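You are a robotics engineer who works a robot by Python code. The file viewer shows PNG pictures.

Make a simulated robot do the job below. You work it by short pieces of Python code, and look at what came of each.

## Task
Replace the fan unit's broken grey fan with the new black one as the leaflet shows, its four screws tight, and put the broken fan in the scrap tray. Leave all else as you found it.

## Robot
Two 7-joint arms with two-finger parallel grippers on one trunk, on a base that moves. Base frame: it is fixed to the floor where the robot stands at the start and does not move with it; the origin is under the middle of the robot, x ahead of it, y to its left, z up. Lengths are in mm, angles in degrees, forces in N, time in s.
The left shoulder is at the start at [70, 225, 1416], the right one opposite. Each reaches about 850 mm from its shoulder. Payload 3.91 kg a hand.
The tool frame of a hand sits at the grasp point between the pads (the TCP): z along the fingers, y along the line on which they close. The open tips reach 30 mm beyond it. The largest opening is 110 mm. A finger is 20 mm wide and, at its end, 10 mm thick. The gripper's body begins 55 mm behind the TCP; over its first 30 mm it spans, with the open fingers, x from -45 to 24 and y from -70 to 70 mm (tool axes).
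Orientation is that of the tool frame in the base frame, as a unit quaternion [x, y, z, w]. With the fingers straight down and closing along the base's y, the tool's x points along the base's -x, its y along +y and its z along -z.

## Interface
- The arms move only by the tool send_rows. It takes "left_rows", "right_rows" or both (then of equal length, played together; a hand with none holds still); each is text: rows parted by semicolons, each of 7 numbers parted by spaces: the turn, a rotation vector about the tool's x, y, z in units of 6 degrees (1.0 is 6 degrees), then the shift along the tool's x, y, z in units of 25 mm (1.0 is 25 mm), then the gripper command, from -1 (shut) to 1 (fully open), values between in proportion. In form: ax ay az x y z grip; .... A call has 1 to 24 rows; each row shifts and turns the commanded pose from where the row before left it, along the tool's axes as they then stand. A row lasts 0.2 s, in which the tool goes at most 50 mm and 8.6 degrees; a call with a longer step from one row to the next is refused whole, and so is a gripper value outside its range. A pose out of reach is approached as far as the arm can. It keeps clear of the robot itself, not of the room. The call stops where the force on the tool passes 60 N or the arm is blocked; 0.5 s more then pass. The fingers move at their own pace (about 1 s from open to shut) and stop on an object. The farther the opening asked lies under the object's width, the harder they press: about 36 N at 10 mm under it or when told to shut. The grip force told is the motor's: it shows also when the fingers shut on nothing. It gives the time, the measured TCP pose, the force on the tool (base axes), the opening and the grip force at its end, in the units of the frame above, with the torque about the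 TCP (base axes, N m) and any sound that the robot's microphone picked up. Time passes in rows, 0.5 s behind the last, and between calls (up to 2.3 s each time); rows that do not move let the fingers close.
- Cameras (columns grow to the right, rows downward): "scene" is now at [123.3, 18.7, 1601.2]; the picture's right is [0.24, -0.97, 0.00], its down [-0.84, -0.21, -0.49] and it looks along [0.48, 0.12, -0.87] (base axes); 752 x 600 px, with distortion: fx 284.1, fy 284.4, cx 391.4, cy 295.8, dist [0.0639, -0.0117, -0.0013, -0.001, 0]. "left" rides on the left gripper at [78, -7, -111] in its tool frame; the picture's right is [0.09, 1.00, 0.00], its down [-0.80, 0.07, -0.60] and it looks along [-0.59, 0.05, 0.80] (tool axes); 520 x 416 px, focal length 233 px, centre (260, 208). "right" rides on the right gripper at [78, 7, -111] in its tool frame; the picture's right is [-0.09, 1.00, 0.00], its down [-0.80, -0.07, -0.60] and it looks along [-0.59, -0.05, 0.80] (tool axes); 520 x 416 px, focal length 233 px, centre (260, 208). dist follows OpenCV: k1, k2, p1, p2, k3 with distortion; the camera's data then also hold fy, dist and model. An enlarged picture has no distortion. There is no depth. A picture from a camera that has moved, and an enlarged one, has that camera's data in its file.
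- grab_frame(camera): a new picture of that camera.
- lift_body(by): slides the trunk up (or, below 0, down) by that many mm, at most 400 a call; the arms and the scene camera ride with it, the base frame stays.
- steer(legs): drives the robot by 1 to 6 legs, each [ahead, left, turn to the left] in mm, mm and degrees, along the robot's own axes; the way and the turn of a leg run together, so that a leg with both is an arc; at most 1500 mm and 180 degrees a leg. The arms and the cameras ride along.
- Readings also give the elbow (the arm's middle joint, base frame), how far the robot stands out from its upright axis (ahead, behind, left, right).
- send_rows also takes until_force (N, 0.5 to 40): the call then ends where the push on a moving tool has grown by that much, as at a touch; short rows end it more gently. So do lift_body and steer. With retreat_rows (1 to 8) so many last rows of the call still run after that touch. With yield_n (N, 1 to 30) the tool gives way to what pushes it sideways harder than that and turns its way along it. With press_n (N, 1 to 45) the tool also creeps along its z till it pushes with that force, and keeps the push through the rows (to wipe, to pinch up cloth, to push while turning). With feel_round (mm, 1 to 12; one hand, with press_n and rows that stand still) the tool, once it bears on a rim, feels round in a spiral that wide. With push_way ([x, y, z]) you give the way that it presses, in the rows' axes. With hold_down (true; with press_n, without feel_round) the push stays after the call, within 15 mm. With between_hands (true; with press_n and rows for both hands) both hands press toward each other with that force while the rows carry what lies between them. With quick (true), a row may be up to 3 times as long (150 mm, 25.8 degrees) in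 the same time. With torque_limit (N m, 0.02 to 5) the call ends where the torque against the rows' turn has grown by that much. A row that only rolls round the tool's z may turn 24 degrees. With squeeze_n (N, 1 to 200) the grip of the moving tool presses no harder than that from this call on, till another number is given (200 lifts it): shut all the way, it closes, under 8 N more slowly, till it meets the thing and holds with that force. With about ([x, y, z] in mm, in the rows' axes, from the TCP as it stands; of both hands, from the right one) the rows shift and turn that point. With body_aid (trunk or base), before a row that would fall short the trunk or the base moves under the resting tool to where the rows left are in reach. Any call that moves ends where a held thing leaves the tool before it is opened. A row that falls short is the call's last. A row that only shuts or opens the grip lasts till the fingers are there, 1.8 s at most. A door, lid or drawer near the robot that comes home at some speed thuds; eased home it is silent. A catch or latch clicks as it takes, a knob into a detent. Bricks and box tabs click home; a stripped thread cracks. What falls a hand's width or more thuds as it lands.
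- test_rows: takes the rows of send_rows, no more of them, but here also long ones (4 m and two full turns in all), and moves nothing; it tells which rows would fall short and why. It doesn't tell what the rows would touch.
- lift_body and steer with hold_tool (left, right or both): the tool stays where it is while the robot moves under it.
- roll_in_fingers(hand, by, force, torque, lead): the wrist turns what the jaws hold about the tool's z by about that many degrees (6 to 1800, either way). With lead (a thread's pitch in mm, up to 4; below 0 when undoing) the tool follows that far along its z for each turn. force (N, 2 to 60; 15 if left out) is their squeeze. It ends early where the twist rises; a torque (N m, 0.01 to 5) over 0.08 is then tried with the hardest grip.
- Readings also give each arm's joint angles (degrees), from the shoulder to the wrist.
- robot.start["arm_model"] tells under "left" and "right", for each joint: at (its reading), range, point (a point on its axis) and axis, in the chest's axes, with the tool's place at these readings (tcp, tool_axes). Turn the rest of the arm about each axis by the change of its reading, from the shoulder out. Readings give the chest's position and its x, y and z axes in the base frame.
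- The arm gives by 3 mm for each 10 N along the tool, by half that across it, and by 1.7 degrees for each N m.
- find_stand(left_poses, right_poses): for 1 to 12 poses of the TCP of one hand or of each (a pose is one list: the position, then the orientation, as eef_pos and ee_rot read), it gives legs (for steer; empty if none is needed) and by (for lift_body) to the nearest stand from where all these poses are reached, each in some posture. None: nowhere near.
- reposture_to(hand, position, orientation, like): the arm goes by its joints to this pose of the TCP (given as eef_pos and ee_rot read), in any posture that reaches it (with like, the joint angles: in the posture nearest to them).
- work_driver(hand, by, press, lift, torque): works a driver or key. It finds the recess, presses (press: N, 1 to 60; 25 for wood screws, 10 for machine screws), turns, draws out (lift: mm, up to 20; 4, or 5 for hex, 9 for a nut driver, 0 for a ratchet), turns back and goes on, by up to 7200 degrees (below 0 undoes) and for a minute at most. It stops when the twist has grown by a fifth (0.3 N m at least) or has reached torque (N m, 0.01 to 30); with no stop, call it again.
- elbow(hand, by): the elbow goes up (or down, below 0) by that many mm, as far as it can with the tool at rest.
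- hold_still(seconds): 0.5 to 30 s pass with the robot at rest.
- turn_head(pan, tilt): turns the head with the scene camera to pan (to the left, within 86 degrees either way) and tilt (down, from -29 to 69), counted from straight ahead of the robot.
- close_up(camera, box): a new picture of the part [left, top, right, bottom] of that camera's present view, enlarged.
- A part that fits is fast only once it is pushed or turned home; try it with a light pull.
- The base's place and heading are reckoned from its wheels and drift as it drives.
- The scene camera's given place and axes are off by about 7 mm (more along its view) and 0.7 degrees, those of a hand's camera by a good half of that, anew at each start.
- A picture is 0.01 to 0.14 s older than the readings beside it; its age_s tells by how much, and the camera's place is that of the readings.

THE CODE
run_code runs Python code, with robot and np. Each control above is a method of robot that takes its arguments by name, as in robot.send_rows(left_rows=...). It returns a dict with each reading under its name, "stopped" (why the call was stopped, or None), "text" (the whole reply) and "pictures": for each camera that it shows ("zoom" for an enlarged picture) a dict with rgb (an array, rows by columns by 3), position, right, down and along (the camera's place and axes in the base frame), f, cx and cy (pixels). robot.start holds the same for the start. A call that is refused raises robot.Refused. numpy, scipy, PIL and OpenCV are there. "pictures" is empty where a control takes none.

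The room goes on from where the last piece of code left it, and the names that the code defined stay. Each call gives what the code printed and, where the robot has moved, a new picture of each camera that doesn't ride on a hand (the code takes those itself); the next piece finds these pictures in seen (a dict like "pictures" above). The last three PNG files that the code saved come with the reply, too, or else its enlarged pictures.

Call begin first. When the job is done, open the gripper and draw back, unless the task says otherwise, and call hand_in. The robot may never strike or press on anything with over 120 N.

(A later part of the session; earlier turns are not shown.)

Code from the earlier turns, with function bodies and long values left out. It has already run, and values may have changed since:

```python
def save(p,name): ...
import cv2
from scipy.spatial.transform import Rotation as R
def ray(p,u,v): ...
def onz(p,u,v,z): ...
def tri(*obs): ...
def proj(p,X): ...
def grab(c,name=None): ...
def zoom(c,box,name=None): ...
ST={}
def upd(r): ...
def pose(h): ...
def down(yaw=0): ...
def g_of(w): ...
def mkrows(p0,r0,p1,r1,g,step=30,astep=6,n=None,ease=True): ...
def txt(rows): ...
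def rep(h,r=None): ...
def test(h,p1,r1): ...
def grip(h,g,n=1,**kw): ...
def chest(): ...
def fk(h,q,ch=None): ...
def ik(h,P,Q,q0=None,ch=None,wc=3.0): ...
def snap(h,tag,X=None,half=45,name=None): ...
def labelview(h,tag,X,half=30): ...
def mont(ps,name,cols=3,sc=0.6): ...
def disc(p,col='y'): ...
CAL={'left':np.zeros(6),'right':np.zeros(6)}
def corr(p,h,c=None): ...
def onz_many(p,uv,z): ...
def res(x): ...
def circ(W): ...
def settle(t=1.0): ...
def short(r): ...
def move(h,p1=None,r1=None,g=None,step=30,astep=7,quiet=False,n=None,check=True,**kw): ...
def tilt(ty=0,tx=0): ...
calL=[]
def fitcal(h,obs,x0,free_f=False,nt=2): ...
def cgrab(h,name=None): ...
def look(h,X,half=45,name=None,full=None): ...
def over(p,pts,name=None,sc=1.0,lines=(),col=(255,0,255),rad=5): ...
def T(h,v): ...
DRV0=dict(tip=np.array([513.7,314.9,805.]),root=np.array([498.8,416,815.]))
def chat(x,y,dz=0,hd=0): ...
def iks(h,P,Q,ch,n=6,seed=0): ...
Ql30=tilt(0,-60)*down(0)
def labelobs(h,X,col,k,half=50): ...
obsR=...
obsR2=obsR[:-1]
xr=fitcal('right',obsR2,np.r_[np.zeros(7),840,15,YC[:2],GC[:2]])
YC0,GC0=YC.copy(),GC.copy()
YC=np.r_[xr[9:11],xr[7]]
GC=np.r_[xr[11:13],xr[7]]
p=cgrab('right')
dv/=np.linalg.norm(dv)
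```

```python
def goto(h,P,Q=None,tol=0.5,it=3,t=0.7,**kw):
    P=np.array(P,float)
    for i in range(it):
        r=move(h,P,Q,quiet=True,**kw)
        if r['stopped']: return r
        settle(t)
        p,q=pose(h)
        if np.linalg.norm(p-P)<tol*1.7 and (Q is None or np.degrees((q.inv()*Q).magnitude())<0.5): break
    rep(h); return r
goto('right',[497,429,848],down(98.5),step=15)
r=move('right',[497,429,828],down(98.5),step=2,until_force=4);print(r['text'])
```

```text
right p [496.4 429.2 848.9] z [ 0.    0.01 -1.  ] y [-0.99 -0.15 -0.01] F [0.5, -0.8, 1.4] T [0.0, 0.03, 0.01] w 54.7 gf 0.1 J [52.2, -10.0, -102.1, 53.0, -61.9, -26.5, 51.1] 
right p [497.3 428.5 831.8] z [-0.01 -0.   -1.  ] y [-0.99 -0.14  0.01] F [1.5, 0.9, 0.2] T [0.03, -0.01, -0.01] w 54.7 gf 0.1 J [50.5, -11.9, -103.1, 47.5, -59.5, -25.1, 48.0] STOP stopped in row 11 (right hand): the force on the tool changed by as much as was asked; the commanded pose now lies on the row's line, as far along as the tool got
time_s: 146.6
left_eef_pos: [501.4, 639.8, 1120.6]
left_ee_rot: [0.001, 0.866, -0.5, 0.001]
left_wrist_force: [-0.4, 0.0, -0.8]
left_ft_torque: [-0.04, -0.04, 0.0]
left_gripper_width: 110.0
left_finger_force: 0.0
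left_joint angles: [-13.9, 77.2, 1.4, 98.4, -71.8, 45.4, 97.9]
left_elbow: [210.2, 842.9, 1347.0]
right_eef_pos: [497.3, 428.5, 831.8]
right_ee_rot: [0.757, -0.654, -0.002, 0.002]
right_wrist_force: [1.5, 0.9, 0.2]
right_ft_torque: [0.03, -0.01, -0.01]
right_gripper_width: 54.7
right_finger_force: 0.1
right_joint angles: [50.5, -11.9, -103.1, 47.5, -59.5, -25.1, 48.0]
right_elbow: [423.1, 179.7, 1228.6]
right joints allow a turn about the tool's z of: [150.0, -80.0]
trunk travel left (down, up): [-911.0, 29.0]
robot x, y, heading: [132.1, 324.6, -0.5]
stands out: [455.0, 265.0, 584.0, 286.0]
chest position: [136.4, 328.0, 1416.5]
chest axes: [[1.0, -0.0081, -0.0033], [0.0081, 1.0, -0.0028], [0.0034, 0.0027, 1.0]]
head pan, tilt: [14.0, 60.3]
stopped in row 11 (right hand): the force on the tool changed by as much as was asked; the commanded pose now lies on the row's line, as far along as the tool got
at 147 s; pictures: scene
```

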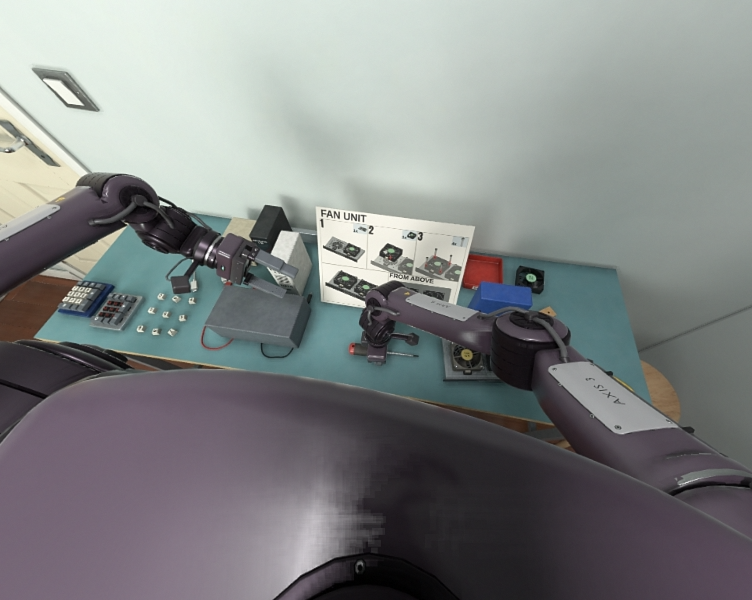

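```python
BZ=801.5
goto('right',[497,429,834],down(98.5))
grip('right',-1,squeeze_n=200)
settle(0.7);PICK=pose('right');print(PICK[0])
pa=cgrab('right')
move('right',[497,429,870],down(98.5),step=8);settle(1)
pb=cgrab('right');rep('right')
mont([pa,pb],'a.png',cols=2,sc=1)
```

```text
right p [497.6 428.4 834.8] z [-0.   -0.01 -1.  ] y [-0.99 -0.15  0.01] F [-0.3, 0.0, -0.5] T [0.02, 0.01, 0.02] w 54.7 gf 0.0 J [50.8, -11.9, -102.8, 48.2, -60.8, -25.8, 48.9] 
right p [497.8 428.5 834.2] z [-0.   -0.01 -1.  ] y [-0.99 -0.15  0.  ] F [-0.4, -0.3, 0.3] T [-0.04, 0.02, 0.02] w 26.5 gf 35.9 J [50.9, -11.6, -102.8, 48.6, -60.6, -25.7, 48.6] 
[497.8 428.8 834.2]
right p [494.8 426.9 869.7] z [-0. -0. -1.] y [-0.99 -0.14  0.  ] F [-0.3, -0.2, -0.3] T [0.01, 0.0, -0.03] w 26.5 gf 35.8 J [53.6, -8.4, -99.5, 57.6, -66.4, -28.2, 54.3] 
right p [494.9 426.7 869.5] z [-0. -0. -1.] y [-0.99 -0.15  0.  ] F [-0.2, 0.6, -0.6] T [0.01, 0.03, -0.01] w 26.5 gf 35.8 J [53.6, -8.4, -99.5, 57.6, -66.3, -28.2, 54.3]
at 155 s; pictures: scene, a.png
```

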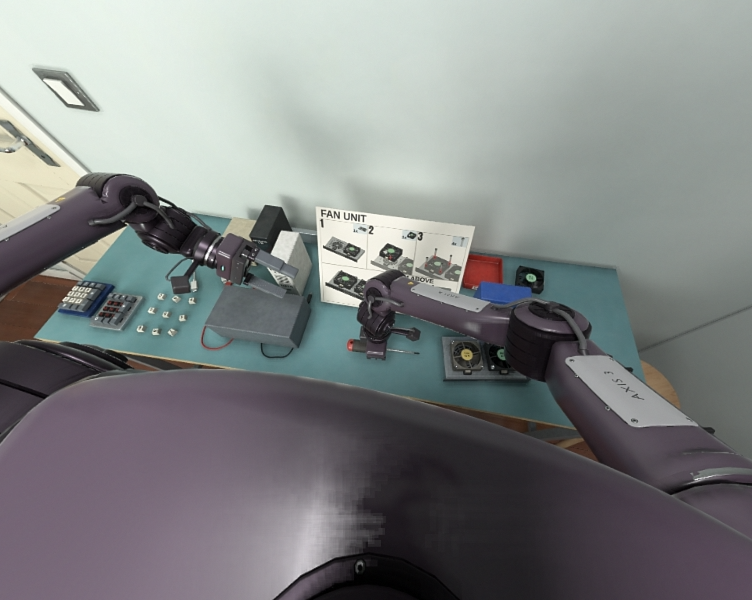

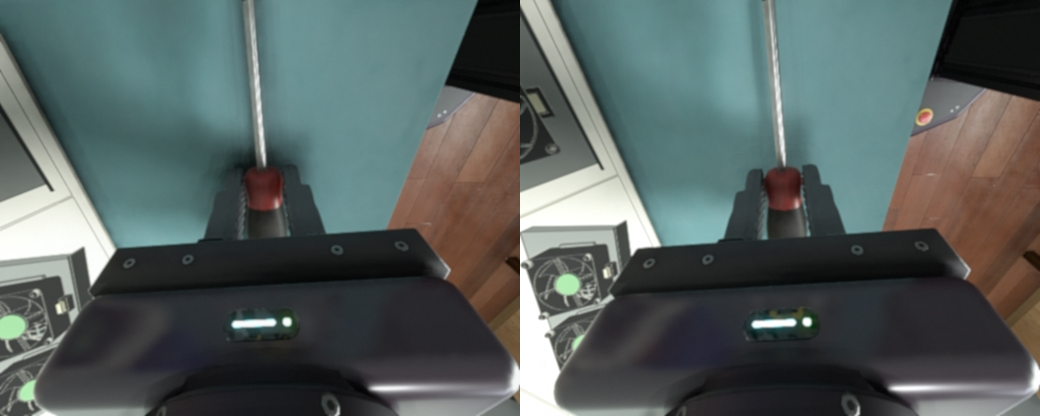

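```python
move('right',[497,400,930],down(95),quiet=True)
Qr=tilt(0,30)*down(90)
goto('right',[510,320,1020],Qr)
print(ST['right_elbow'])
Pp,Qp=PICK
tipR=Qp.inv().apply(DRV0['tip']+[-1,0,-1.5]-Pp); rootR=Qp.inv().apply(DRV0['root']+[-1,0,-1.5]-Pp);tipR[1]=0;rootR[1]=0
print(tipR,rootR)
def drvR():
    a=T('right',tipR);b=T('right',rootR);d=(a-b)/np.linalg.norm(a-b);return a,b,b-105*d,d
tipW,rootW,endW,d=drvR();print(tipW,rootW,endW,d)
goto('left',[510,520,1085],tilt(0,-70)*down(0))
H1=cgrab('left');over(H1,[tipW,rootW,endW],'a.png',sc=2,lines=[(tipW,endW)])
p=grab('scene');u,v=proj(p,rootW);H2=zoom('scene',[u-70,v-56,u+70,v+56]);over(H2,[tipW,rootW,endW],'b.png',lines=[(tipW,endW)]);
```

```text
right p [ 511.   320.5 1020. ] z [-0.    0.5  -0.87] y [-1. -0.  0.] F [-0.4, 0.3, -0.7] T [-0.01, -0.03, -0.03] w 26.5 gf 35.9 J [54.9, 39.4, -81.4, 108.8, -56.7, -14.7, 54.4] 
[401.9, -76.0, 1280.7]
[114.71   0.    31.18] [12.57  0.   20.76]
[511.06 236.37 936.02] [510.98 319.89 995.75] [ 510.89  405.3  1056.82] [ 0.   -0.81 -0.58]
left p [ 509.8  520.8 1086.1] z [ 0.   -0.94 -0.34] y [ 0.    0.34 -0.94] F [-0.5, -0.3, 0.2] T [-0.02, -0.03, 0.0] w 110.0 gf 0.0 J [-1.1, 59.9, -14.2, 101.0, -66.6, 36.2, 102.8]
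at 166 s; pictures: scene, a.png, b.png
```

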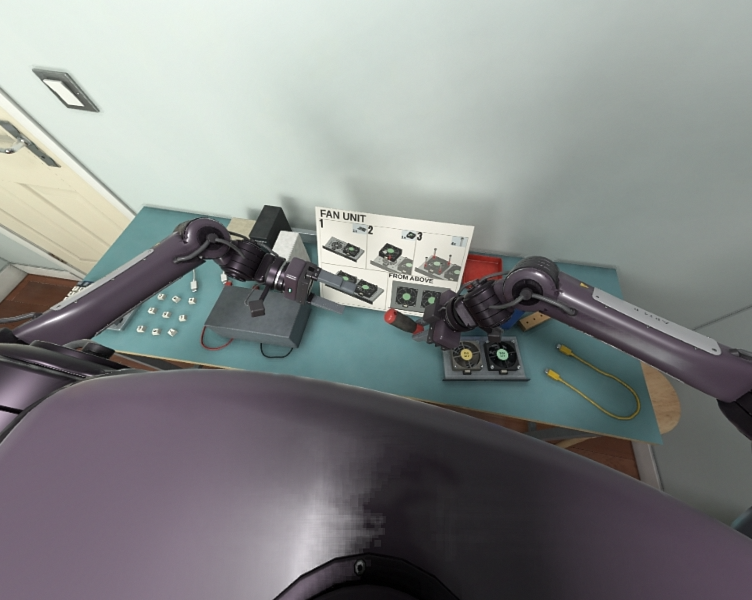

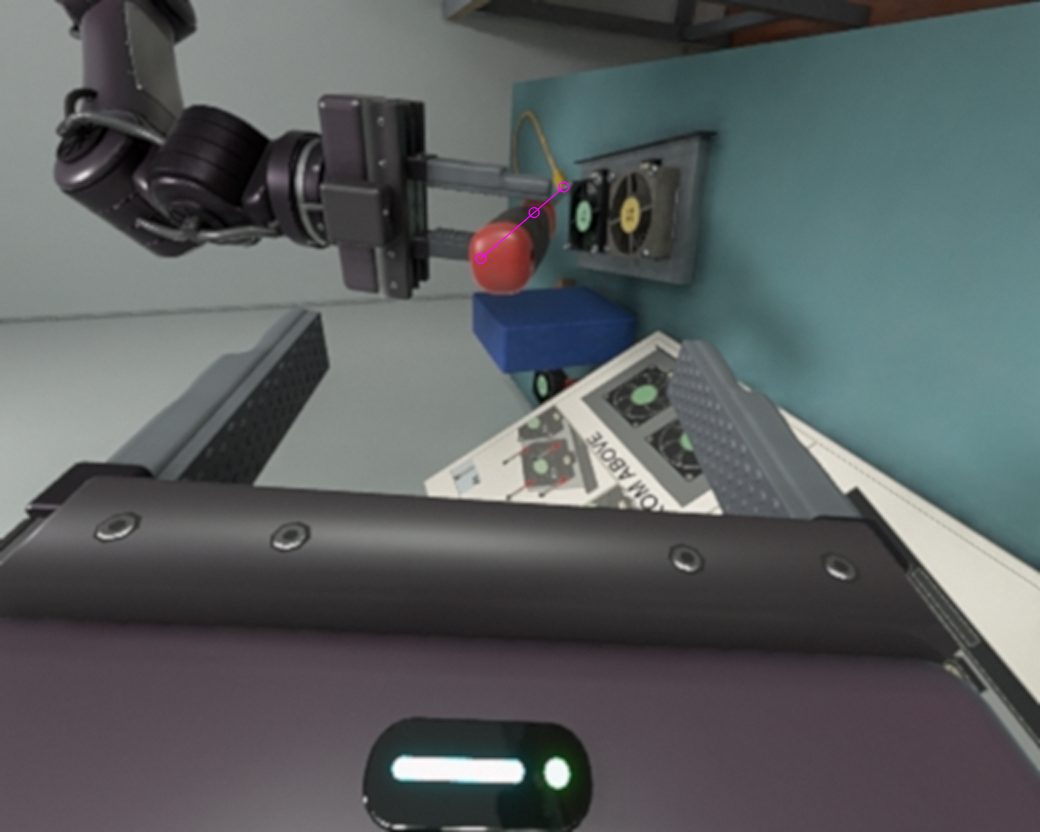

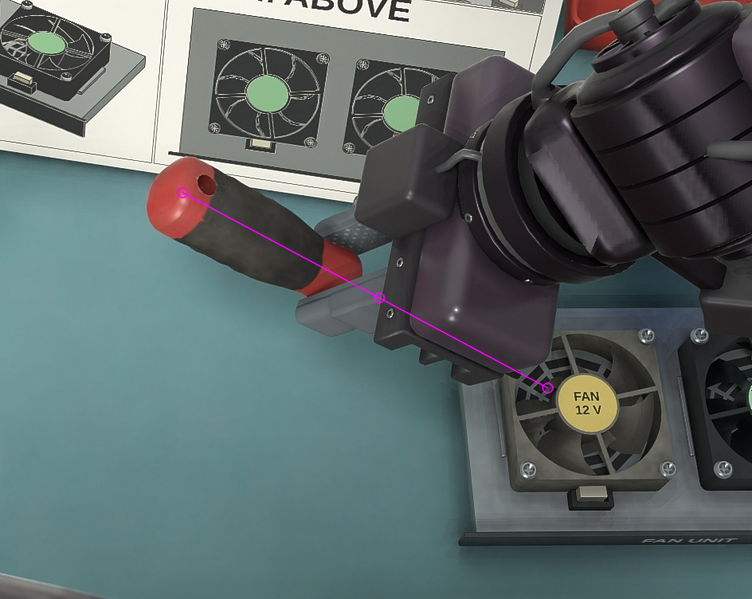

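```python
Qs=R.from_euler('z',25,degrees=True)*tilt(0,-70)*down(0)
goto('left',[430,450,1040],Qs)
H3=look('left',rootW+[0,10,0],100)
over(H3,[tipW,rootW,endW],'a.png',sc=2,lines=[(tipW,endW)]);
```

```text
left p [ 431.1  450.4 1038.4] z [ 0.4  -0.85 -0.34] y [-0.14  0.31 -0.94] F [-0.3, 1.0, -0.4] T [0.04, 0.02, -0.01] w 110.0 gf 0.1 J [-43.6, 44.1, 0.8, 122.5, -37.7, 13.6, 103.6]
at 171 s; pictures: scene, a.png
```

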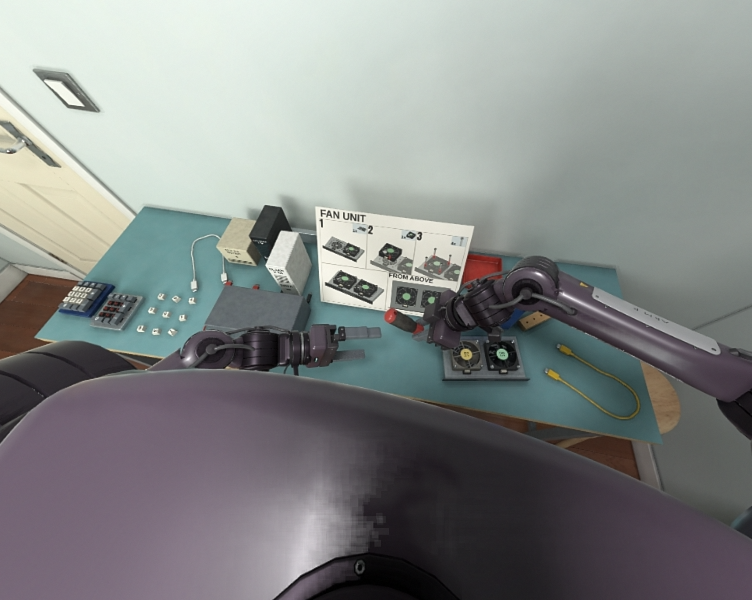

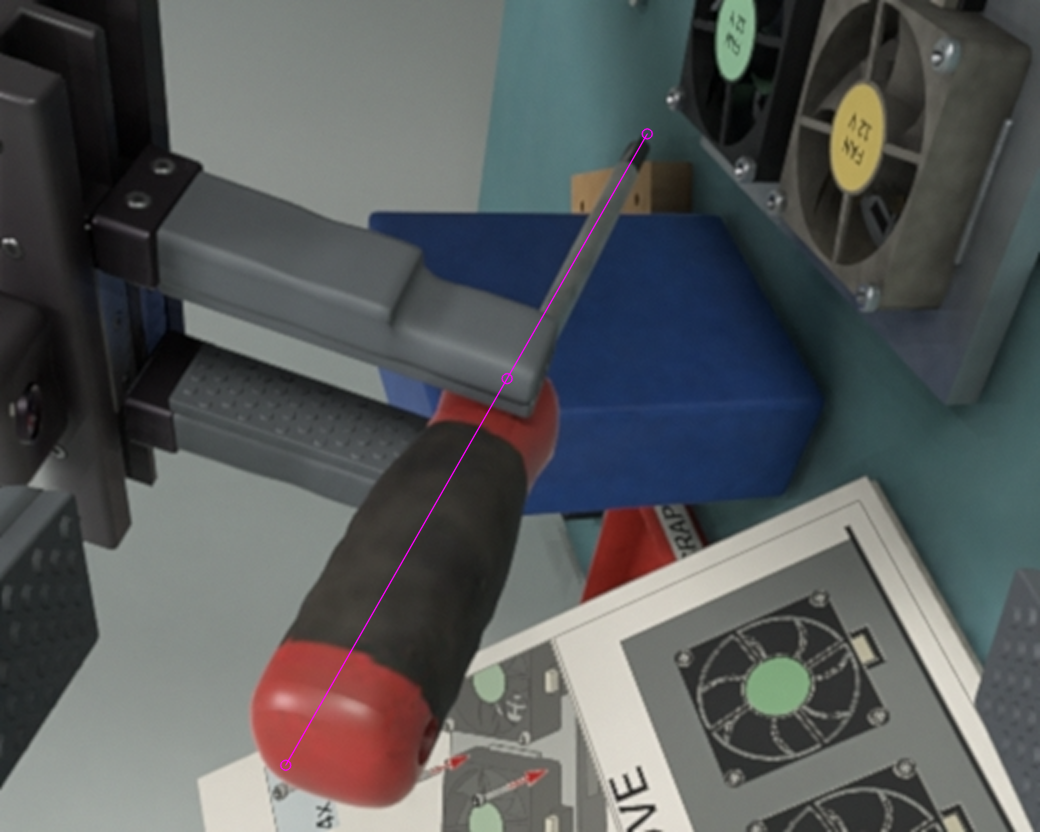

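```python
def onplane(p,u,v,P0,n):
    o,d=ray(p,u,v); return o+d*((np.array(P0)-o)@n)/(d@n)
Pr,Qr_=pose('right');n=Qr_.apply([0,1,0])
pts=np.array([Qr_.inv().apply(onplane(H3,u/2,v/2,Pr,n)-Pr) for u,v in((642,139),(629,172),(553,322),(415,574),(367,672))]);print(pts)
k=np.polyfit(pts[:,0],pts[:,2],1);print(np.degrees(np.arctan(k[0])),k[1],pts[:,2]-np.polyval(k,pts[:,0]))
tipR=np.array([pts[0,0],0,np.polyval(k,pts[0,0])]);rootR=np.array([12.6,0,np.polyval(k,12.6)])
tipW,rootW,endW,d=drvR();print(tipW,rootW,endW,d)
def frame(z,y):
    z=np.array(z,float);z/=np.linalg.norm(z);y=np.array(y,float);y=y-z*(y@z);y/=np.linalg.norm(y);return R.from_matrix(np.c_[np.cross(y,z),y,z])
Qh=frame(d,Qr_.apply([0,0,1]))
Qv=Qh*R.from_euler('y',15,degrees=True)
Pv=endW-170*d-Qv.apply([72,-3,-102])
print(Pv)
goto('left',[470,500,1090],Qh)
goto('left',Pv,Qv)
H4=look('left',endW,40);over(H4,[tipW,rootW,endW],'a.png',sc=1.5);
```

```text
[[108.63  -0.    30.34]
 [ 93.57   0.    30.11]
 [ 32.01  -0.    25.73]
 [-46.64  -0.    18.42]
 [-70.59  -0.    17.08]]
4.453759750025576 22.514309228182732 [-0.64  0.31  0.73 -0.46  0.06]
[509.27 241.45 939.  ] [509.24 321.05 993.25] [ 509.19  407.82 1052.38] [ 0.   -0.83 -0.56]
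[ 552.31  453.26 1079.56]
left p [ 470.5  500.9 1091.9] z [-0.   -0.83 -0.56] y [-0.01  0.56 -0.83] F [0.1, 0.4, 0.1] T [0.05, -0.03, -0.02] w 110.0 gf 0.0 J [-12.6, 64.9, -5.0, 118.5, -62.8, 21.0, 114.4] 
left p [ 552.5  452.1 1079.9] z [-0.26 -0.8  -0.54] y [-0.    0.56 -0.83] F [0.3, -0.7, -0.2] T [0.01, -0.02, 0.0] w 110.0 gf 0.0 J [39.3, 49.6, -48.6, 89.8, -78.2, 26.0, 110.4]
at 180 s; pictures: scene, a.png
```

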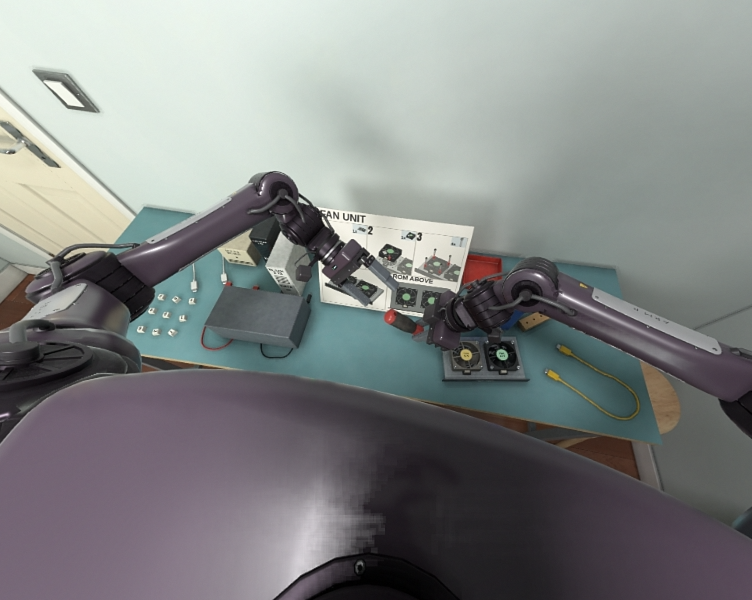

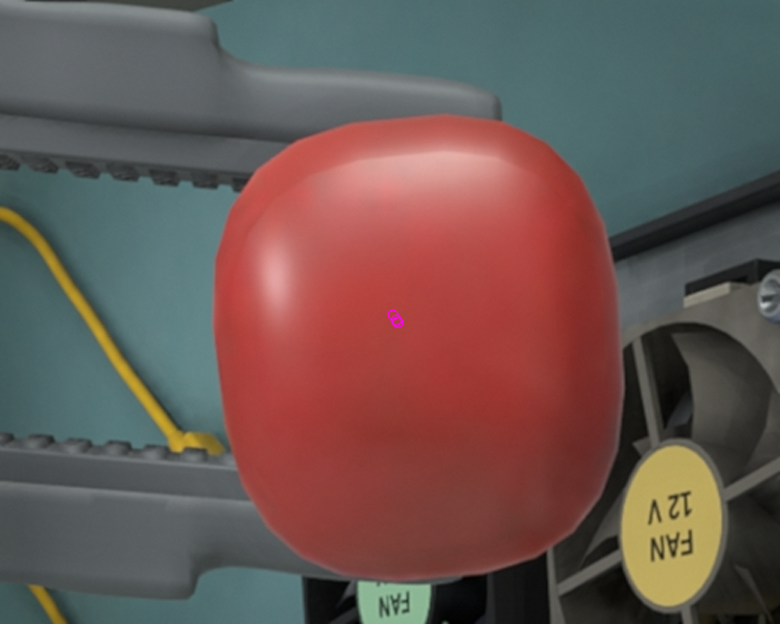

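```python
eW=onplane(H4,420/1.5,346/1.5,endW+15*d,d)
Pr,Qr_=pose('right');eR=Qr_.inv().apply(eW-Pr);print('handle end part in right tool',eR)
tipR=np.array([109.,0,30.8]); backR=np.array([eR[0],eR[1]*0.5,eR[2]*0.7+0.3*np.polyval(k,eR[0])])
def drvR():
    a=T('right',tipR);b=T('right',backR);d=(a-b)/np.linalg.norm(a-b);return a,b,b-15*d,d
tipW,backW,endW,d=drvR()
Qh=frame(d,Qr_.apply([0,0,1]))*R.from_euler('z',-10,degrees=True)
goto('left',endW-55*d,Qh,g=g_of(60))
tipW,backW,endW,d=drvR()
goto('left',endW-10*d,Qh,step=10,until_force=5)
p=cgrab('left');over(p,[tipW,backW,endW,T('left',[0,0,0])],'a.png',sc=2,lines=[(tipW,endW)]);
```

```text
handle end part in right tool [-76.8   -0.82  19.5 ]
left p [ 510.5  454.2 1081.9] z [-0.   -0.83 -0.55] y [-0.18  0.54 -0.82] F [-0.8, -0.3, 0.4] T [0.0, 0.02, 0.01] w 60.2 gf 0.1 J [17.0, 65.4, -38.1, 113.7, -52.8, 19.5, 131.0] 
left p [ 509.4  416.6 1058.2] z [-0.   -0.83 -0.56] y [-0.17  0.55 -0.82] F [0.0, -0.6, 0.4] T [0.0, 0.02, 0.01] w 60.2 gf 0.1 J [17.8, 58.3, -41.8, 111.6, -52.4, 12.9, 129.3]
at 191 s; pictures: scene, a.png
```

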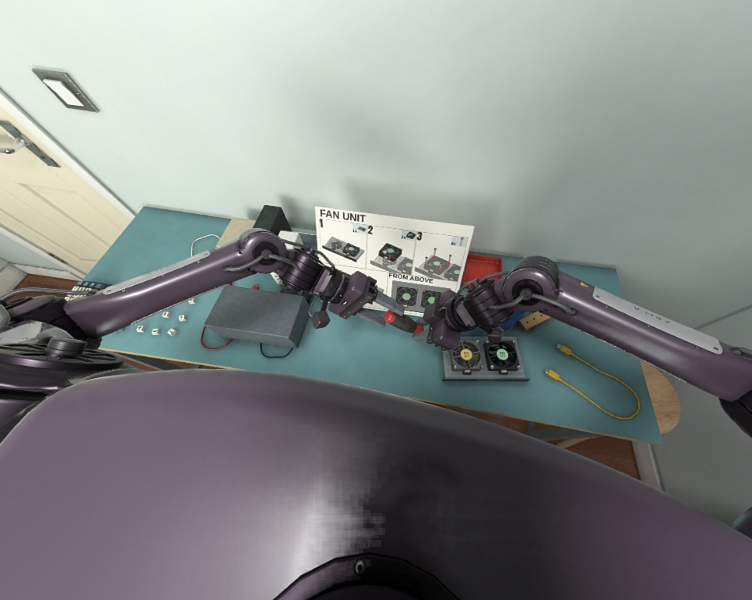

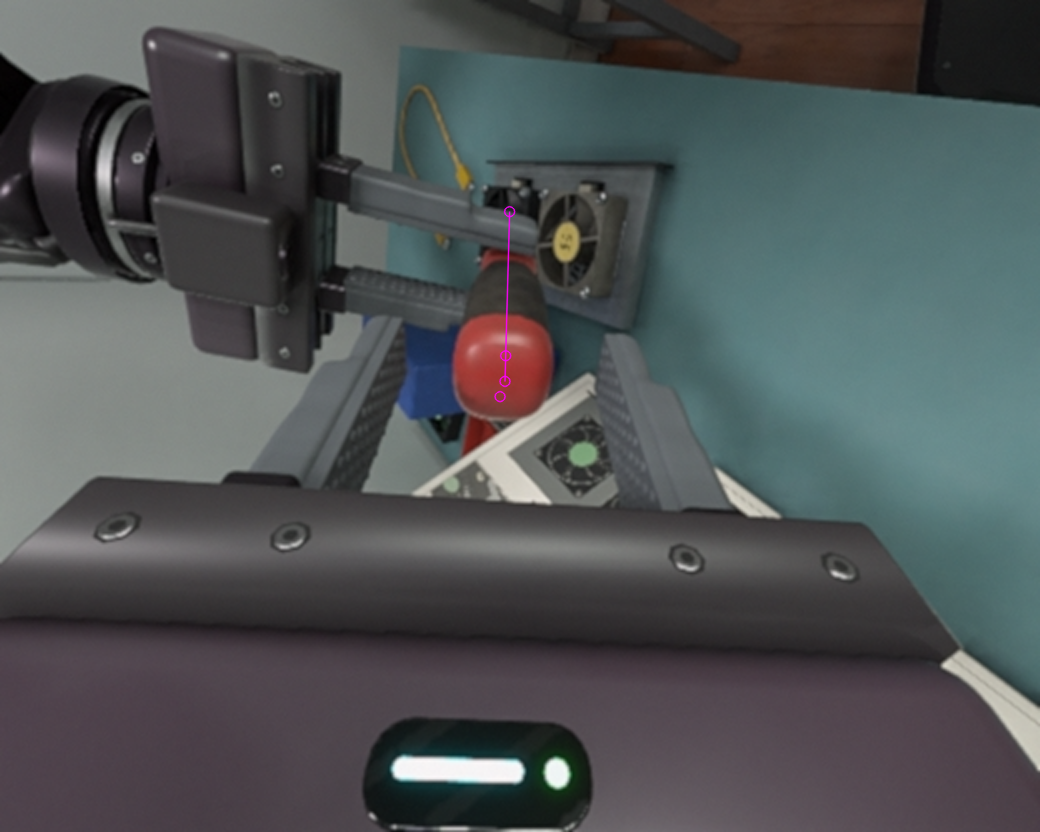

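```python
tipW,backW,endW,d=drvR()
r=goto('left',endW+38*d,Qh,step=10,until_force=5)
p0=cgrab('left')
tipW,backW,endW,d=drvR();Pl,Ql=pose('left')
print('pred in left tool',Ql.inv().apply(tipW-Pl),Ql.inv().apply(backW-Pl))
grip('left',-1,squeeze_n=200);settle(1);rep('left');rep('right')
p1=cgrab('left');mont([p0,p1],'a.png',cols=2,sc=1)
```

```text
left p [ 511.1  375.9 1030.6] z [-0.   -0.83 -0.55] y [-0.18  0.55 -0.82] F [0.2, 0.4, 0.5] T [0.01, 0.01, -0.03] w 60.2 gf 0.1 J [19.0, 50.3, -45.9, 107.2, -51.6, 7.3, 127.0] 
pred in left tool [  0.01   0.58 162.64] [  0.21   0.91 -23.56]
left p [ 510.5  376.3 1030. ] z [-0.   -0.83 -0.55] y [-0.18  0.55 -0.82] F [0.6, 0.1, -0.3] T [-0.01, 0.0, -0.01] w 29.1 gf 36.6 J [19.0, 50.4, -45.9, 107.2, -51.7, 7.4, 127.1] 
left p [ 510.6  376.  1029.9] z [-0.   -0.83 -0.55] y [-0.18  0.55 -0.82] F [0.3, 1.1, 0.1] T [0.01, -0.04, 0.02] w 29.1 gf 36.3 J [19.0, 50.3, -45.9, 107.2, -51.7, 7.4, 127.1] 
right p [ 510.3  319.9 1020.9] z [-0.    0.5  -0.87] y [-1. -0.  0.] F [-0.9, -1.0, -0.8] T [-0.03, 0.04, 0.0] w 26.5 gf 35.9 J [55.7, 39.4, -82.3, 109.0, -56.3, -14.4, 54.9]
at 199 s; pictures: scene, a.png
```

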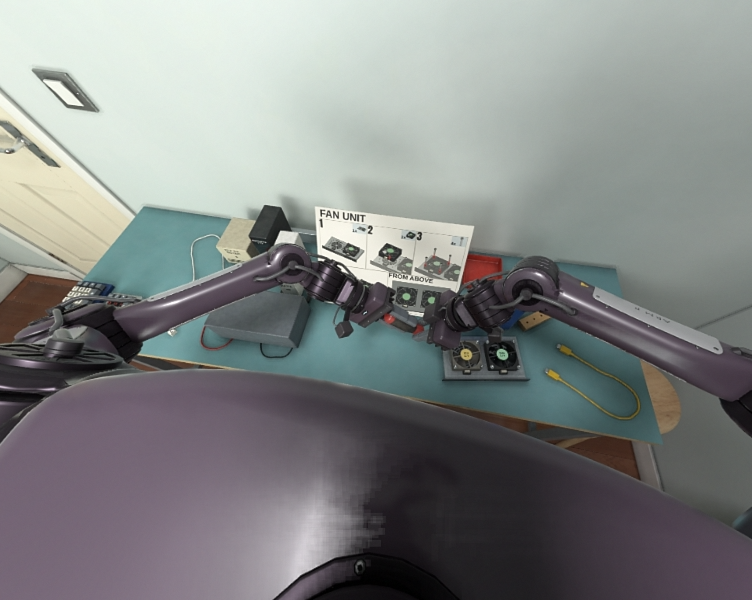

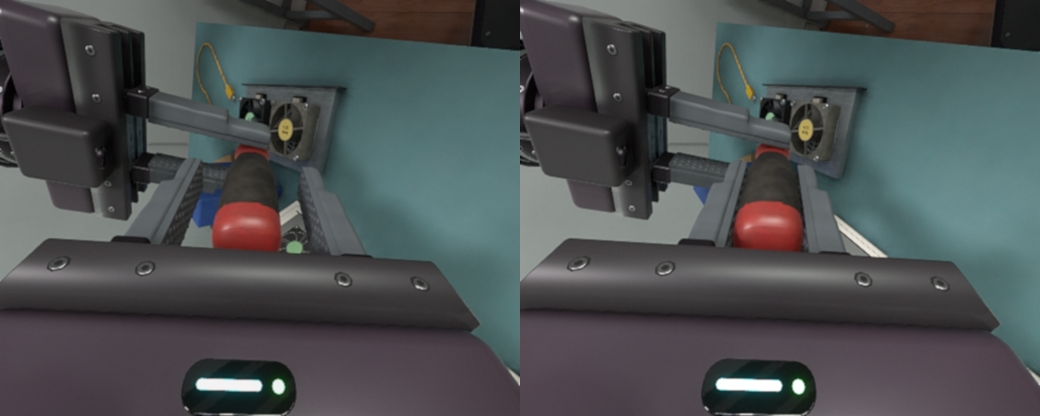

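```python
HO=dict(L=pose('left'),R=pose('right'),JL=list(ST['left_joint angles']),JR=list(ST['right_joint angles']))
grip('right',g_of(60));settle(0.5)
Pr,Qr_=pose('right')
move('right',Pr-70*Qr_.apply([0,0,1]),Qr_,step=15);settle(1.5)
tipL=np.array([0,0,162.6])
K1=look('left',T('left',tipL),30);K2=look('right',T('left',tipL),40)
PK1=pose('left')
a=over(K1,[T('left',tipL)],lines=[(T('left',tipL),T('left',[0,0,60]))]);b=over(K2,[T('left',tipL)],lines=[(T('left',tipL),T('left',[0,0,60]))])
mont([a,b],'a.png',cols=2,sc=1);cgrab('right','b.png');rep('left')
```

```text
right p [ 510.   319.7 1021.8] z [ 0.    0.5  -0.87] y [-1.   -0.   -0.01] F [0.2, -0.1, -0.6] T [0.01, 0.02, -0.03] w 60.4 gf 0.1 J [55.6, 39.6, -82.3, 109.3, -56.0, -14.8, 54.7] 
right p [ 509.3  285.5 1082. ] z [ 0.    0.5  -0.87] y [-1.   -0.   -0.01] F [0.6, -0.9, 0.1] T [-0.01, 0.01, 0.03] w 60.4 gf 0.3 J [60.0, 47.2, -76.9, 118.1, -63.1, -9.3, 60.3] 
left p [ 509.5  375.9 1029.8] z [-0.01 -0.83 -0.56] y [-0.18  0.55 -0.82] F [-1.0, -0.3, -0.3] T [0.04, 0.03, 0.02] w 29.1 gf 36.0 J [19.1, 50.3, -45.9, 107.2, -51.8, 7.3, 127.1]
at 203 s; pictures: scene, a.png, b.png
```

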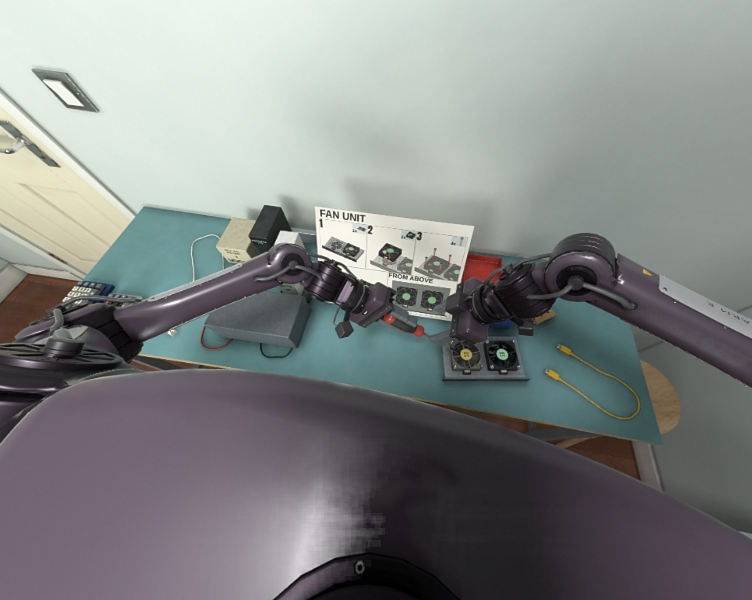

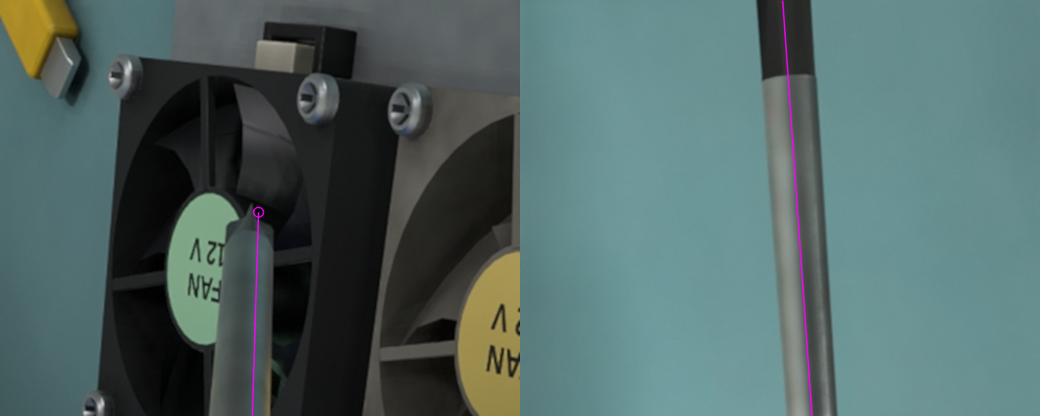

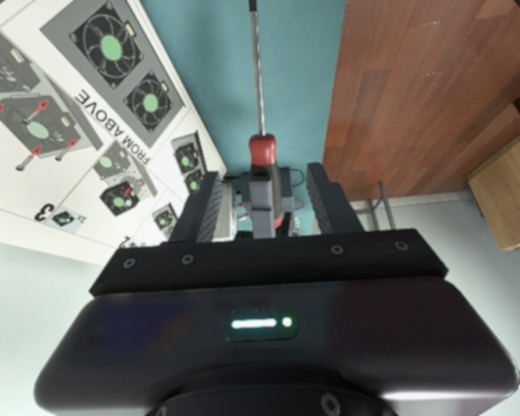

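```python
Pr,Qr_=pose('right')
move('right',Pr+Qr_.apply([60,0,0]),Qr_,quiet=True)
Pl,Ql=pose('left')
KK=[]
for ang in (0,90,180):
    try:
        goto('left',Pl,Ql*R.from_euler('z',ang,degrees=True),it=1,t=1.5)
    except RuntimeError as e: print(ang,e);continue
    kr=look('right',T('left',[0,0,150]),30);kl=look('left',T('left',[0,0,150]),30)
    KK.append((ang,pose('left'),kr,kl,T('left',tipL),T('left',[0,0,60])))
mont([over(k[2],[k[4]],lines=[(k[4],k[5])]) for k in KK]+[over(k[3],[k[4]],lines=[(k[4],k[5])]) for k in KK],'a.png',cols=3,sc=1)
```

```text
left p [ 509.5  375.6 1029.8] z [-0.01 -0.83 -0.56] y [-0.18  0.55 -0.82] F [-0.7, 0.2, 1.0] T [0.05, -0.01, -0.02] w 29.1 gf 35.6 J [19.1, 50.2, -45.9, 107.1, -51.8, 7.3, 127.1] 
left p [ 511.8  375.7 1029.8] z [-0.01 -0.83 -0.55] y [ 0.98  0.09 -0.15] F [0.6, 0.0, -0.9] T [0.04, -0.02, 0.01] w 29.1 gf 36.2 J [28.5, 54.7, -59.3, 107.7, -43.5, 11.0, 41.1] 
left p [ 508.1  376.3 1030.1] z [-0.01 -0.83 -0.56] y [ 0.18 -0.55  0.82] F [0.2, -0.9, 0.0] T [0.04, 0.0, -0.01] w 29.1 gf 36.2 J [36.8, 57.7, -70.7, 109.3, -36.7, 12.5, -45.1]
at 216 s; pictures: scene, a.png
```

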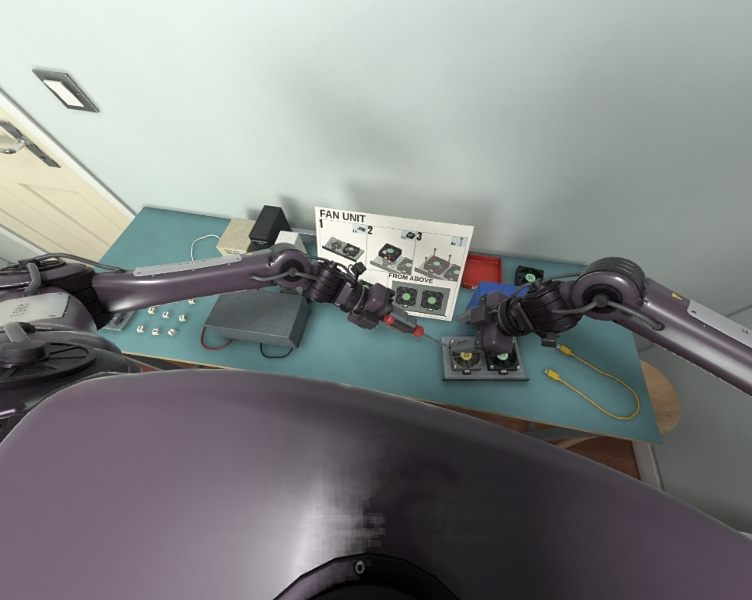

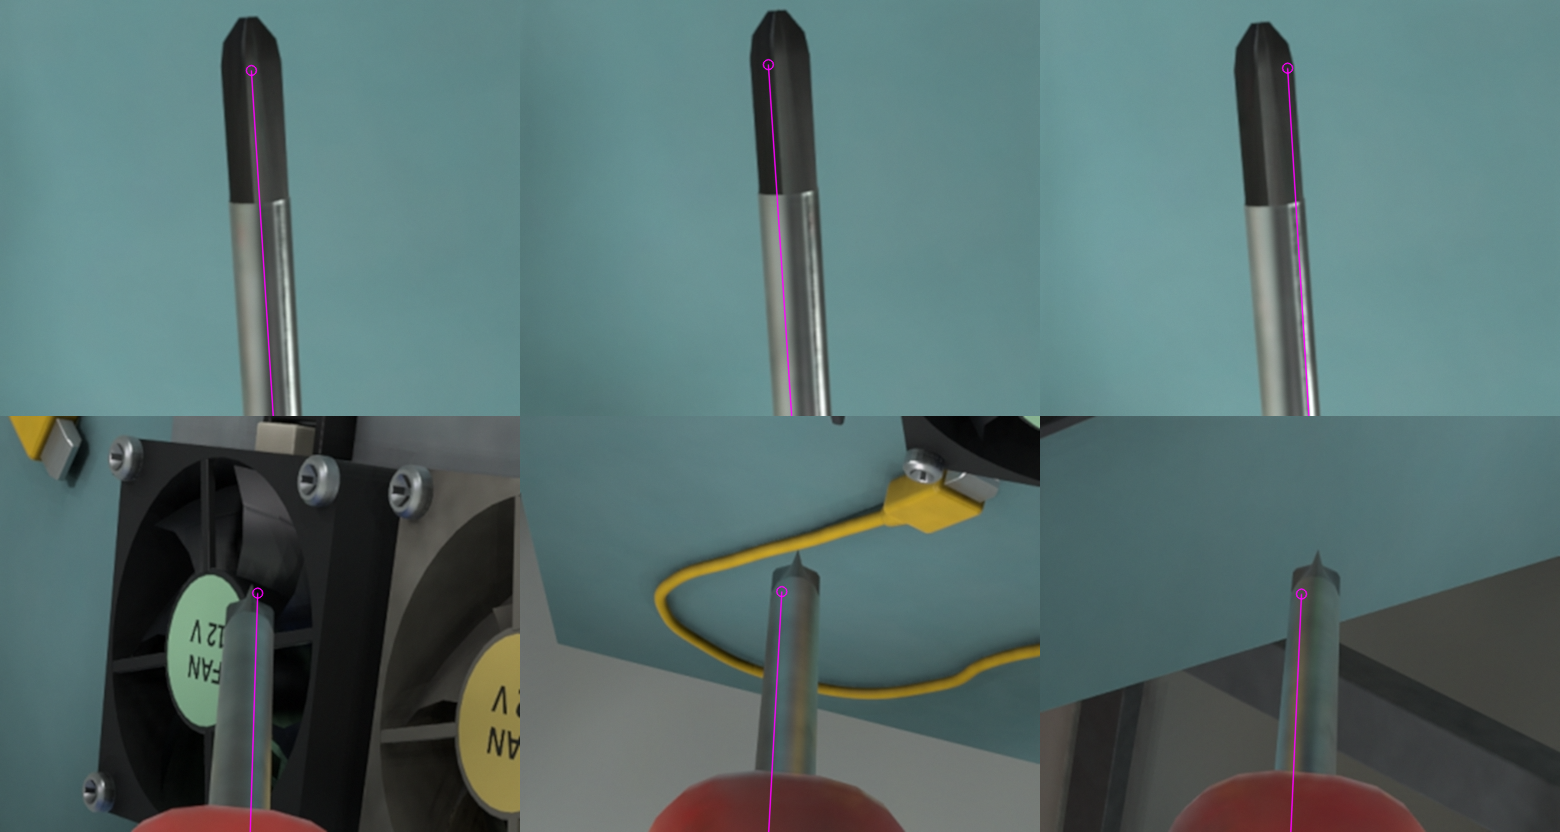

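```python
for k_,(u,v) in zip(KK,((251,169),(278,134),(278,134))):
    z=k_[3];P,Q=k_[1]
    print(k_[0],z['f'],z['cx'],z['cy'],'norm px',(u-z['cx'])/z['f']*233.4+260,(v-z['cy'])/z['f']*233.4+208,'cam in tool',Q.inv().apply(z['position']-P),Q.inv().apply(z['along']).round(4).tolist())
for k_,(u,v) in zip(KK,((248,17),(257,10),(220,22))):
    z=k_[2];P,Q=k_[1];n=pose('right')[1].apply([0,0,1])
    X=onplane(z,u,v,k_[4],n);print(k_[0],X,Q.inv().apply(X-P))
rep('left');cgrab('left','a.png');
```

```text
0 2022.6 294.7 979.3 norm px 254.95719371106497 114.49460100860279 cam in tool [  68.99   -2.99 -102.46] [-0.5883, 0.0561, 0.8067]
90 2022.6 320.7 944.7 norm px 255.0725897359834 114.4484425986354 cam in tool [  72.52   -0.95 -103.  ] [-0.5858, 0.0575, 0.8084]
180 2022.6 320.7 944.7 norm px 255.0725897359834 114.4484425986354 cam in tool [  73.45   -1.82 -102.5 ] [-0.5879, 0.0606, 0.8067]
0 [508.5  236.47 937.03] [  0.07  -0.31 167.22]
90 [509.29 236.03 937.89] [ -0.07  -1.21 167.22]
180 [509.6  237.71 937.31] [  2.26   0.73 166.78]
left p [ 508.1  376.3 1030.1] z [-0.01 -0.83 -0.56] y [ 0.18 -0.55  0.82] F [0.2, -0.9, 0.0] T [0.04, 0.0, -0.01] w 29.1 gf 36.2 J [36.8, 57.7, -70.7, 109.3, -36.7, 12.5, -45.1]
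at 216 s; pictures: a.png
```

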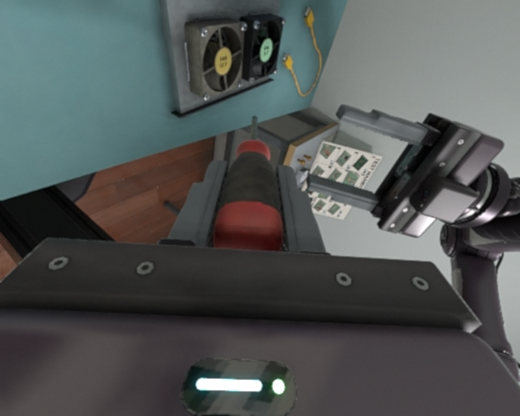

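```python
def camR(p): return R.from_matrix(np.c_[p['right'],p['down'],p['along']])
for h,lst in(('left',calL),('right',[o[0] for o in obsR[::2]])):
    C=np.array([p['tcp'][1].inv().apply(p['position']-p['tcp'][0]) for p in lst]);m=C.mean(0)
    Rm=R.concatenate([p['tcp'][1].inv()*camR(p) for p in lst]).mean()
    print(h,m,C.std(0))
    for p,c in zip(lst,C): print('  ',p['tcp'][1].apply(c-m),np.degrees((Rm.inv()*p['tcp'][1].inv()*camR(p)).as_rotvec()))
for i in range(3):
    upd(robot.hold_still(seconds=1)); p=grab('left');P,Q=pose('left');print(P,Q.inv().apply(p['position']-P),p['position'],ST['chest position'],ST['robot x, y, heading'])
```

```text
left [  77.63   -7.55 -110.51] [1.3  1.06 0.89]
   [-0.7  -0.44  0.32] [-0.05  0.04 -0.07]
   [ 0.72 -0.28  0.64] [-0.02  0.01  0.  ]
   [ 0.91 -0.56  0.62] [-0.1  -0.03  0.01]
   [ 1.67 -1.66  1.34] [ 0.07  0.03 -0.09]
   [ 1.37 -1.24 -0.34] [ 0.01  0.01 -0.  ]
   [2.13 0.03 0.66] [0.05 0.08 0.02]
   [ 2.94  1.21 -0.74] [ 0.04 -0.02  0.03]
   [ 0.71  0.35 -0.92] [-0.02  0.03  0.04]
   [0.87 0.6  0.06] [ 0.01 -0.14  0.07]
right [  78.33    6.55 -111.61] [0.78 1.03 0.78]
   [-0.9   0.27 -1.01] [ 0.04 -0.12 -0.08]
   [0.2  0.96 0.65] [ 0.07 -0.06  0.08]
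   [-0.18  0.92 -0.71] [ 0.13 -0.02 -0.15]
   [ 0.19  0.26 -0.1 ] [0.01 0.11 0.1 ]
   [-0.94 -0.91 -0.86] [-0.16  0.14 -0.08]
   [ 1.25 -1.19  0.5 ] [-0.01  0.04  0.15]
   [ 0.17 -0.16  1.12] [-0.08 -0.1  -0.04]
   [-1.49  1.47  0.12] [-0.02  0.11  0.03]
   [-0.04 -1.84 -0.95] [ 0.03 -0.09 -0.02]
[ 508.1  376.3 1030.1] [  79.87   -5.64 -111.54] [ 585.9  480.1 1075.1] [138.8, 324.2, 1415.5] [132.1, 324.6, -0.5]
[ 508.1  376.3 1030.1] [  79.87   -5.64 -111.54] [ 585.9  480.1 1075.1] [138.8, 324.2, 1415.5] [132.1, 324.6, -0.5]
[ 508.1  376.3 1030.1] [  79.87   -5.64 -111.54] [ 585.9  480.1 1075.1] [138.8, 324.2, 1415.5] [132.1, 324.6, -0.5]
at 219 s; pictures: scene
```

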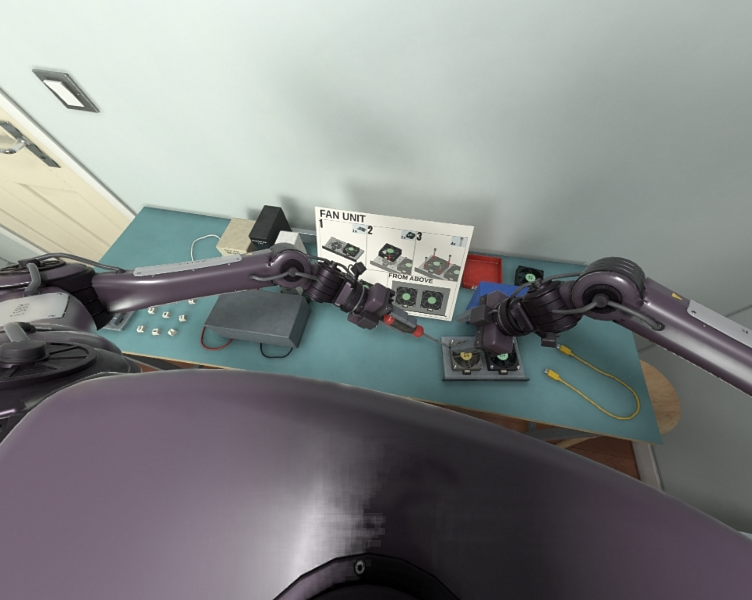

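```python
MT={}
for h,lst in(('left',calL+[L0c_ for L0c_ in []]),('right',[o[0] for o in obsR[::2]])):
    A=np.vstack([np.c_[p['tcp'][1].as_matrix(),np.eye(3)] for p in lst]+[np.c_[np.eye(3)*2.5,np.zeros((3,3))]]);nom=np.array([78,-7 if h=='left' else 7,-111.])
    b=np.concatenate([p['position']-p['tcp'][0] for p in lst]+[nom*2.5])
    x=np.linalg.lstsq(A,b,rcond=None)[0];print(h,x)
    Rm=R.concatenate([p['tcp'][1].inv()*camR(p) for p in lst]).mean();print(Rm.as_matrix().T.round(4).tolist())
    MT[h]=(x[:3],Rm)
def tcp_from(p,h,corrected=False):
    m,Rm=MT[h]
    if corrected: m=m+CAL[h][:3];Rm=R.from_rotvec(np.radians(CAL[h][3:]))*Rm
    Q=camR(p)*Rm.inv();return p['position']-Q.apply(m),Q
rowsA=[];rowsb=[]
for k_,(u,v),(u2,v2) in zip(KK,((248,17),(257,10),(220,22)),((273,410),(288,410),(251,410))):
    P,Q=tcp_from(k_[3],'left',True);n=pose('right')[1].apply([0,0,1])
    X=onplane(k_[2],u,v,P+Q.apply([0,0,167]),n);X2=onplane(k_[2],u2,v2,P+Q.apply([0,0,130]),n)
    print(k_[0],P,Q.inv().apply(X-P),Q.inv().apply(X2-P),'lat',(X-P-Q.apply([0,0,167]))@pose('right')[1].apply([0,1,0]),Q.inv().apply(pose('right')[1].apply([0,1,0])))
z=KK[1][3];P,Q=tcp_from(z,'left',True)
print('own cam shaft',[Q.inv().apply(onplane(z,u,v,P,Q.apply([1,0,0]))-P) for u,v in((277,152),(267,350))])
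```

```text
left [  78.18   -6.91 -110.93    1.69   -0.35   -0.17]
[[0.0882, 0.9961, -0.0005], [-0.8013, 0.0706, -0.5941], [-0.5918, 0.0528, 0.8044]]
right [  78.08    6.73 -111.21   -0.28   -0.22    0.23]
[[-0.0887, 0.9961, 0.0004], [-0.8012, -0.0711, -0.5942], [-0.5918, -0.0531, 0.8043]]
0 [ 512.63  376.09 1030.2 ] [  3.28   0.55 167.87] [  3.25   0.51 131.39] lat 3.336669395002725 [0.98 0.18 0.01]
90 [ 513.23  377.08 1029.45] [  0.39  -2.46 168.08] [  0.53  -3.06 130.66] lat 2.5010898039323504 [ 0.18 -0.98  0.02]
180 [ 509.73  376.38 1031.17] [  0.7    0.17 167.51] [  0.16   0.13 131.36] lat -0.7083643090240745 [-0.98 -0.19  0.01]
own cam shaft [array([ -0.  ,   0.29, 170.73]), array([ 0.  , -0.07, 97.89])]
at 219 s; pictures: none, as the robot has not moved
```

```python
def tp(h):
    return tcp_from(grab(h),h)
def shaft_lat(z,P,Q,n,lat,stations):
    out=[]
    im=z['rgb'].astype(np.float32)
    for s_ in stations:
        vals=[]
        for ds in(-3,-1.5,0,1.5,3):
            ts=np.arange(-9,9.01,0.05)
            uv=np.array([proj(z,P+Q.apply([0,0,s_+ds])+t*lat) for t in ts]).astype(np.float32)-0.5
            c=cv2.remap(im,uv[:,0][None],uv[:,1][None],cv2.INTER_LINEAR)[0]
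            f=(c[:,1]-c[:,0])/(c[:,1]+c[:,0]+10); bg=np.median(np.r_[f[:20],f[-20:]])
            m=np.where(f<bg*0.55)[0]
            vals.append(((ts[m[0]]+ts[m[-1]])/2,ts[m[-1]]-ts[m[0]]))
        out.append(np.median(vals,0))
    return np.array(out)
def measure_roll(angs,Pl,Ql):
    M=[];ims=[]
    for ang in angs:
        try: move('left',Pl,Ql*R.from_euler('z',ang,degrees=True),quiet=True,astep=8)
        except RuntimeError as e: print(ang,e);continue
        settle(1.5)
        P,Q=tp('left');z=look('right',P+Q.apply([0,0,120]),85);Pr,Qr_=tp('right');lat=Qr_.apply([0,1,0])
        o=shaft_lat(z,P,Q,None,lat,[155,80]);l=Q.inv().apply(lat);M.append((l[0],l[1],o[0,0],o[1,0]));ims.append(z);print(ang,o.ravel())
    M=np.array(M);A=np.c_[M[:,:2],np.ones(len(M))]
    for j in(2,3):
        x=np.linalg.lstsq(A,M[:,j],rcond=None)[0];print('e,b',x,'res',M[:,j]-A@x)
    return ims
ims=measure_roll([200,160,120,80,40,0,-25],Pl,Ql);mont(ims,'a.png',cols=4,sc=0.5)
```

```text
200 [-0.4   4.85  0.65  6.35]
160 [0.88 4.1  1.9  6.1 ]
120 [1.48 4.65 1.98 6.35]
80 [1.65 4.45 1.43 6.25]
40 [2.73 4.35 2.38 6.15]
0 [4.15 4.85 3.73 6.45]
-25 [2.8  4.25 2.9  6.3 ]
e,b [1.61 0.06 1.72] res [-0.55  0.57  0.36 -0.58 -0.37  0.84 -0.27]
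e,b [0.86 0.32 2.12] res [-0.69  0.68  0.45 -0.7  -0.34  0.7  -0.11]
at 239 s; pictures: scene, a.png
```

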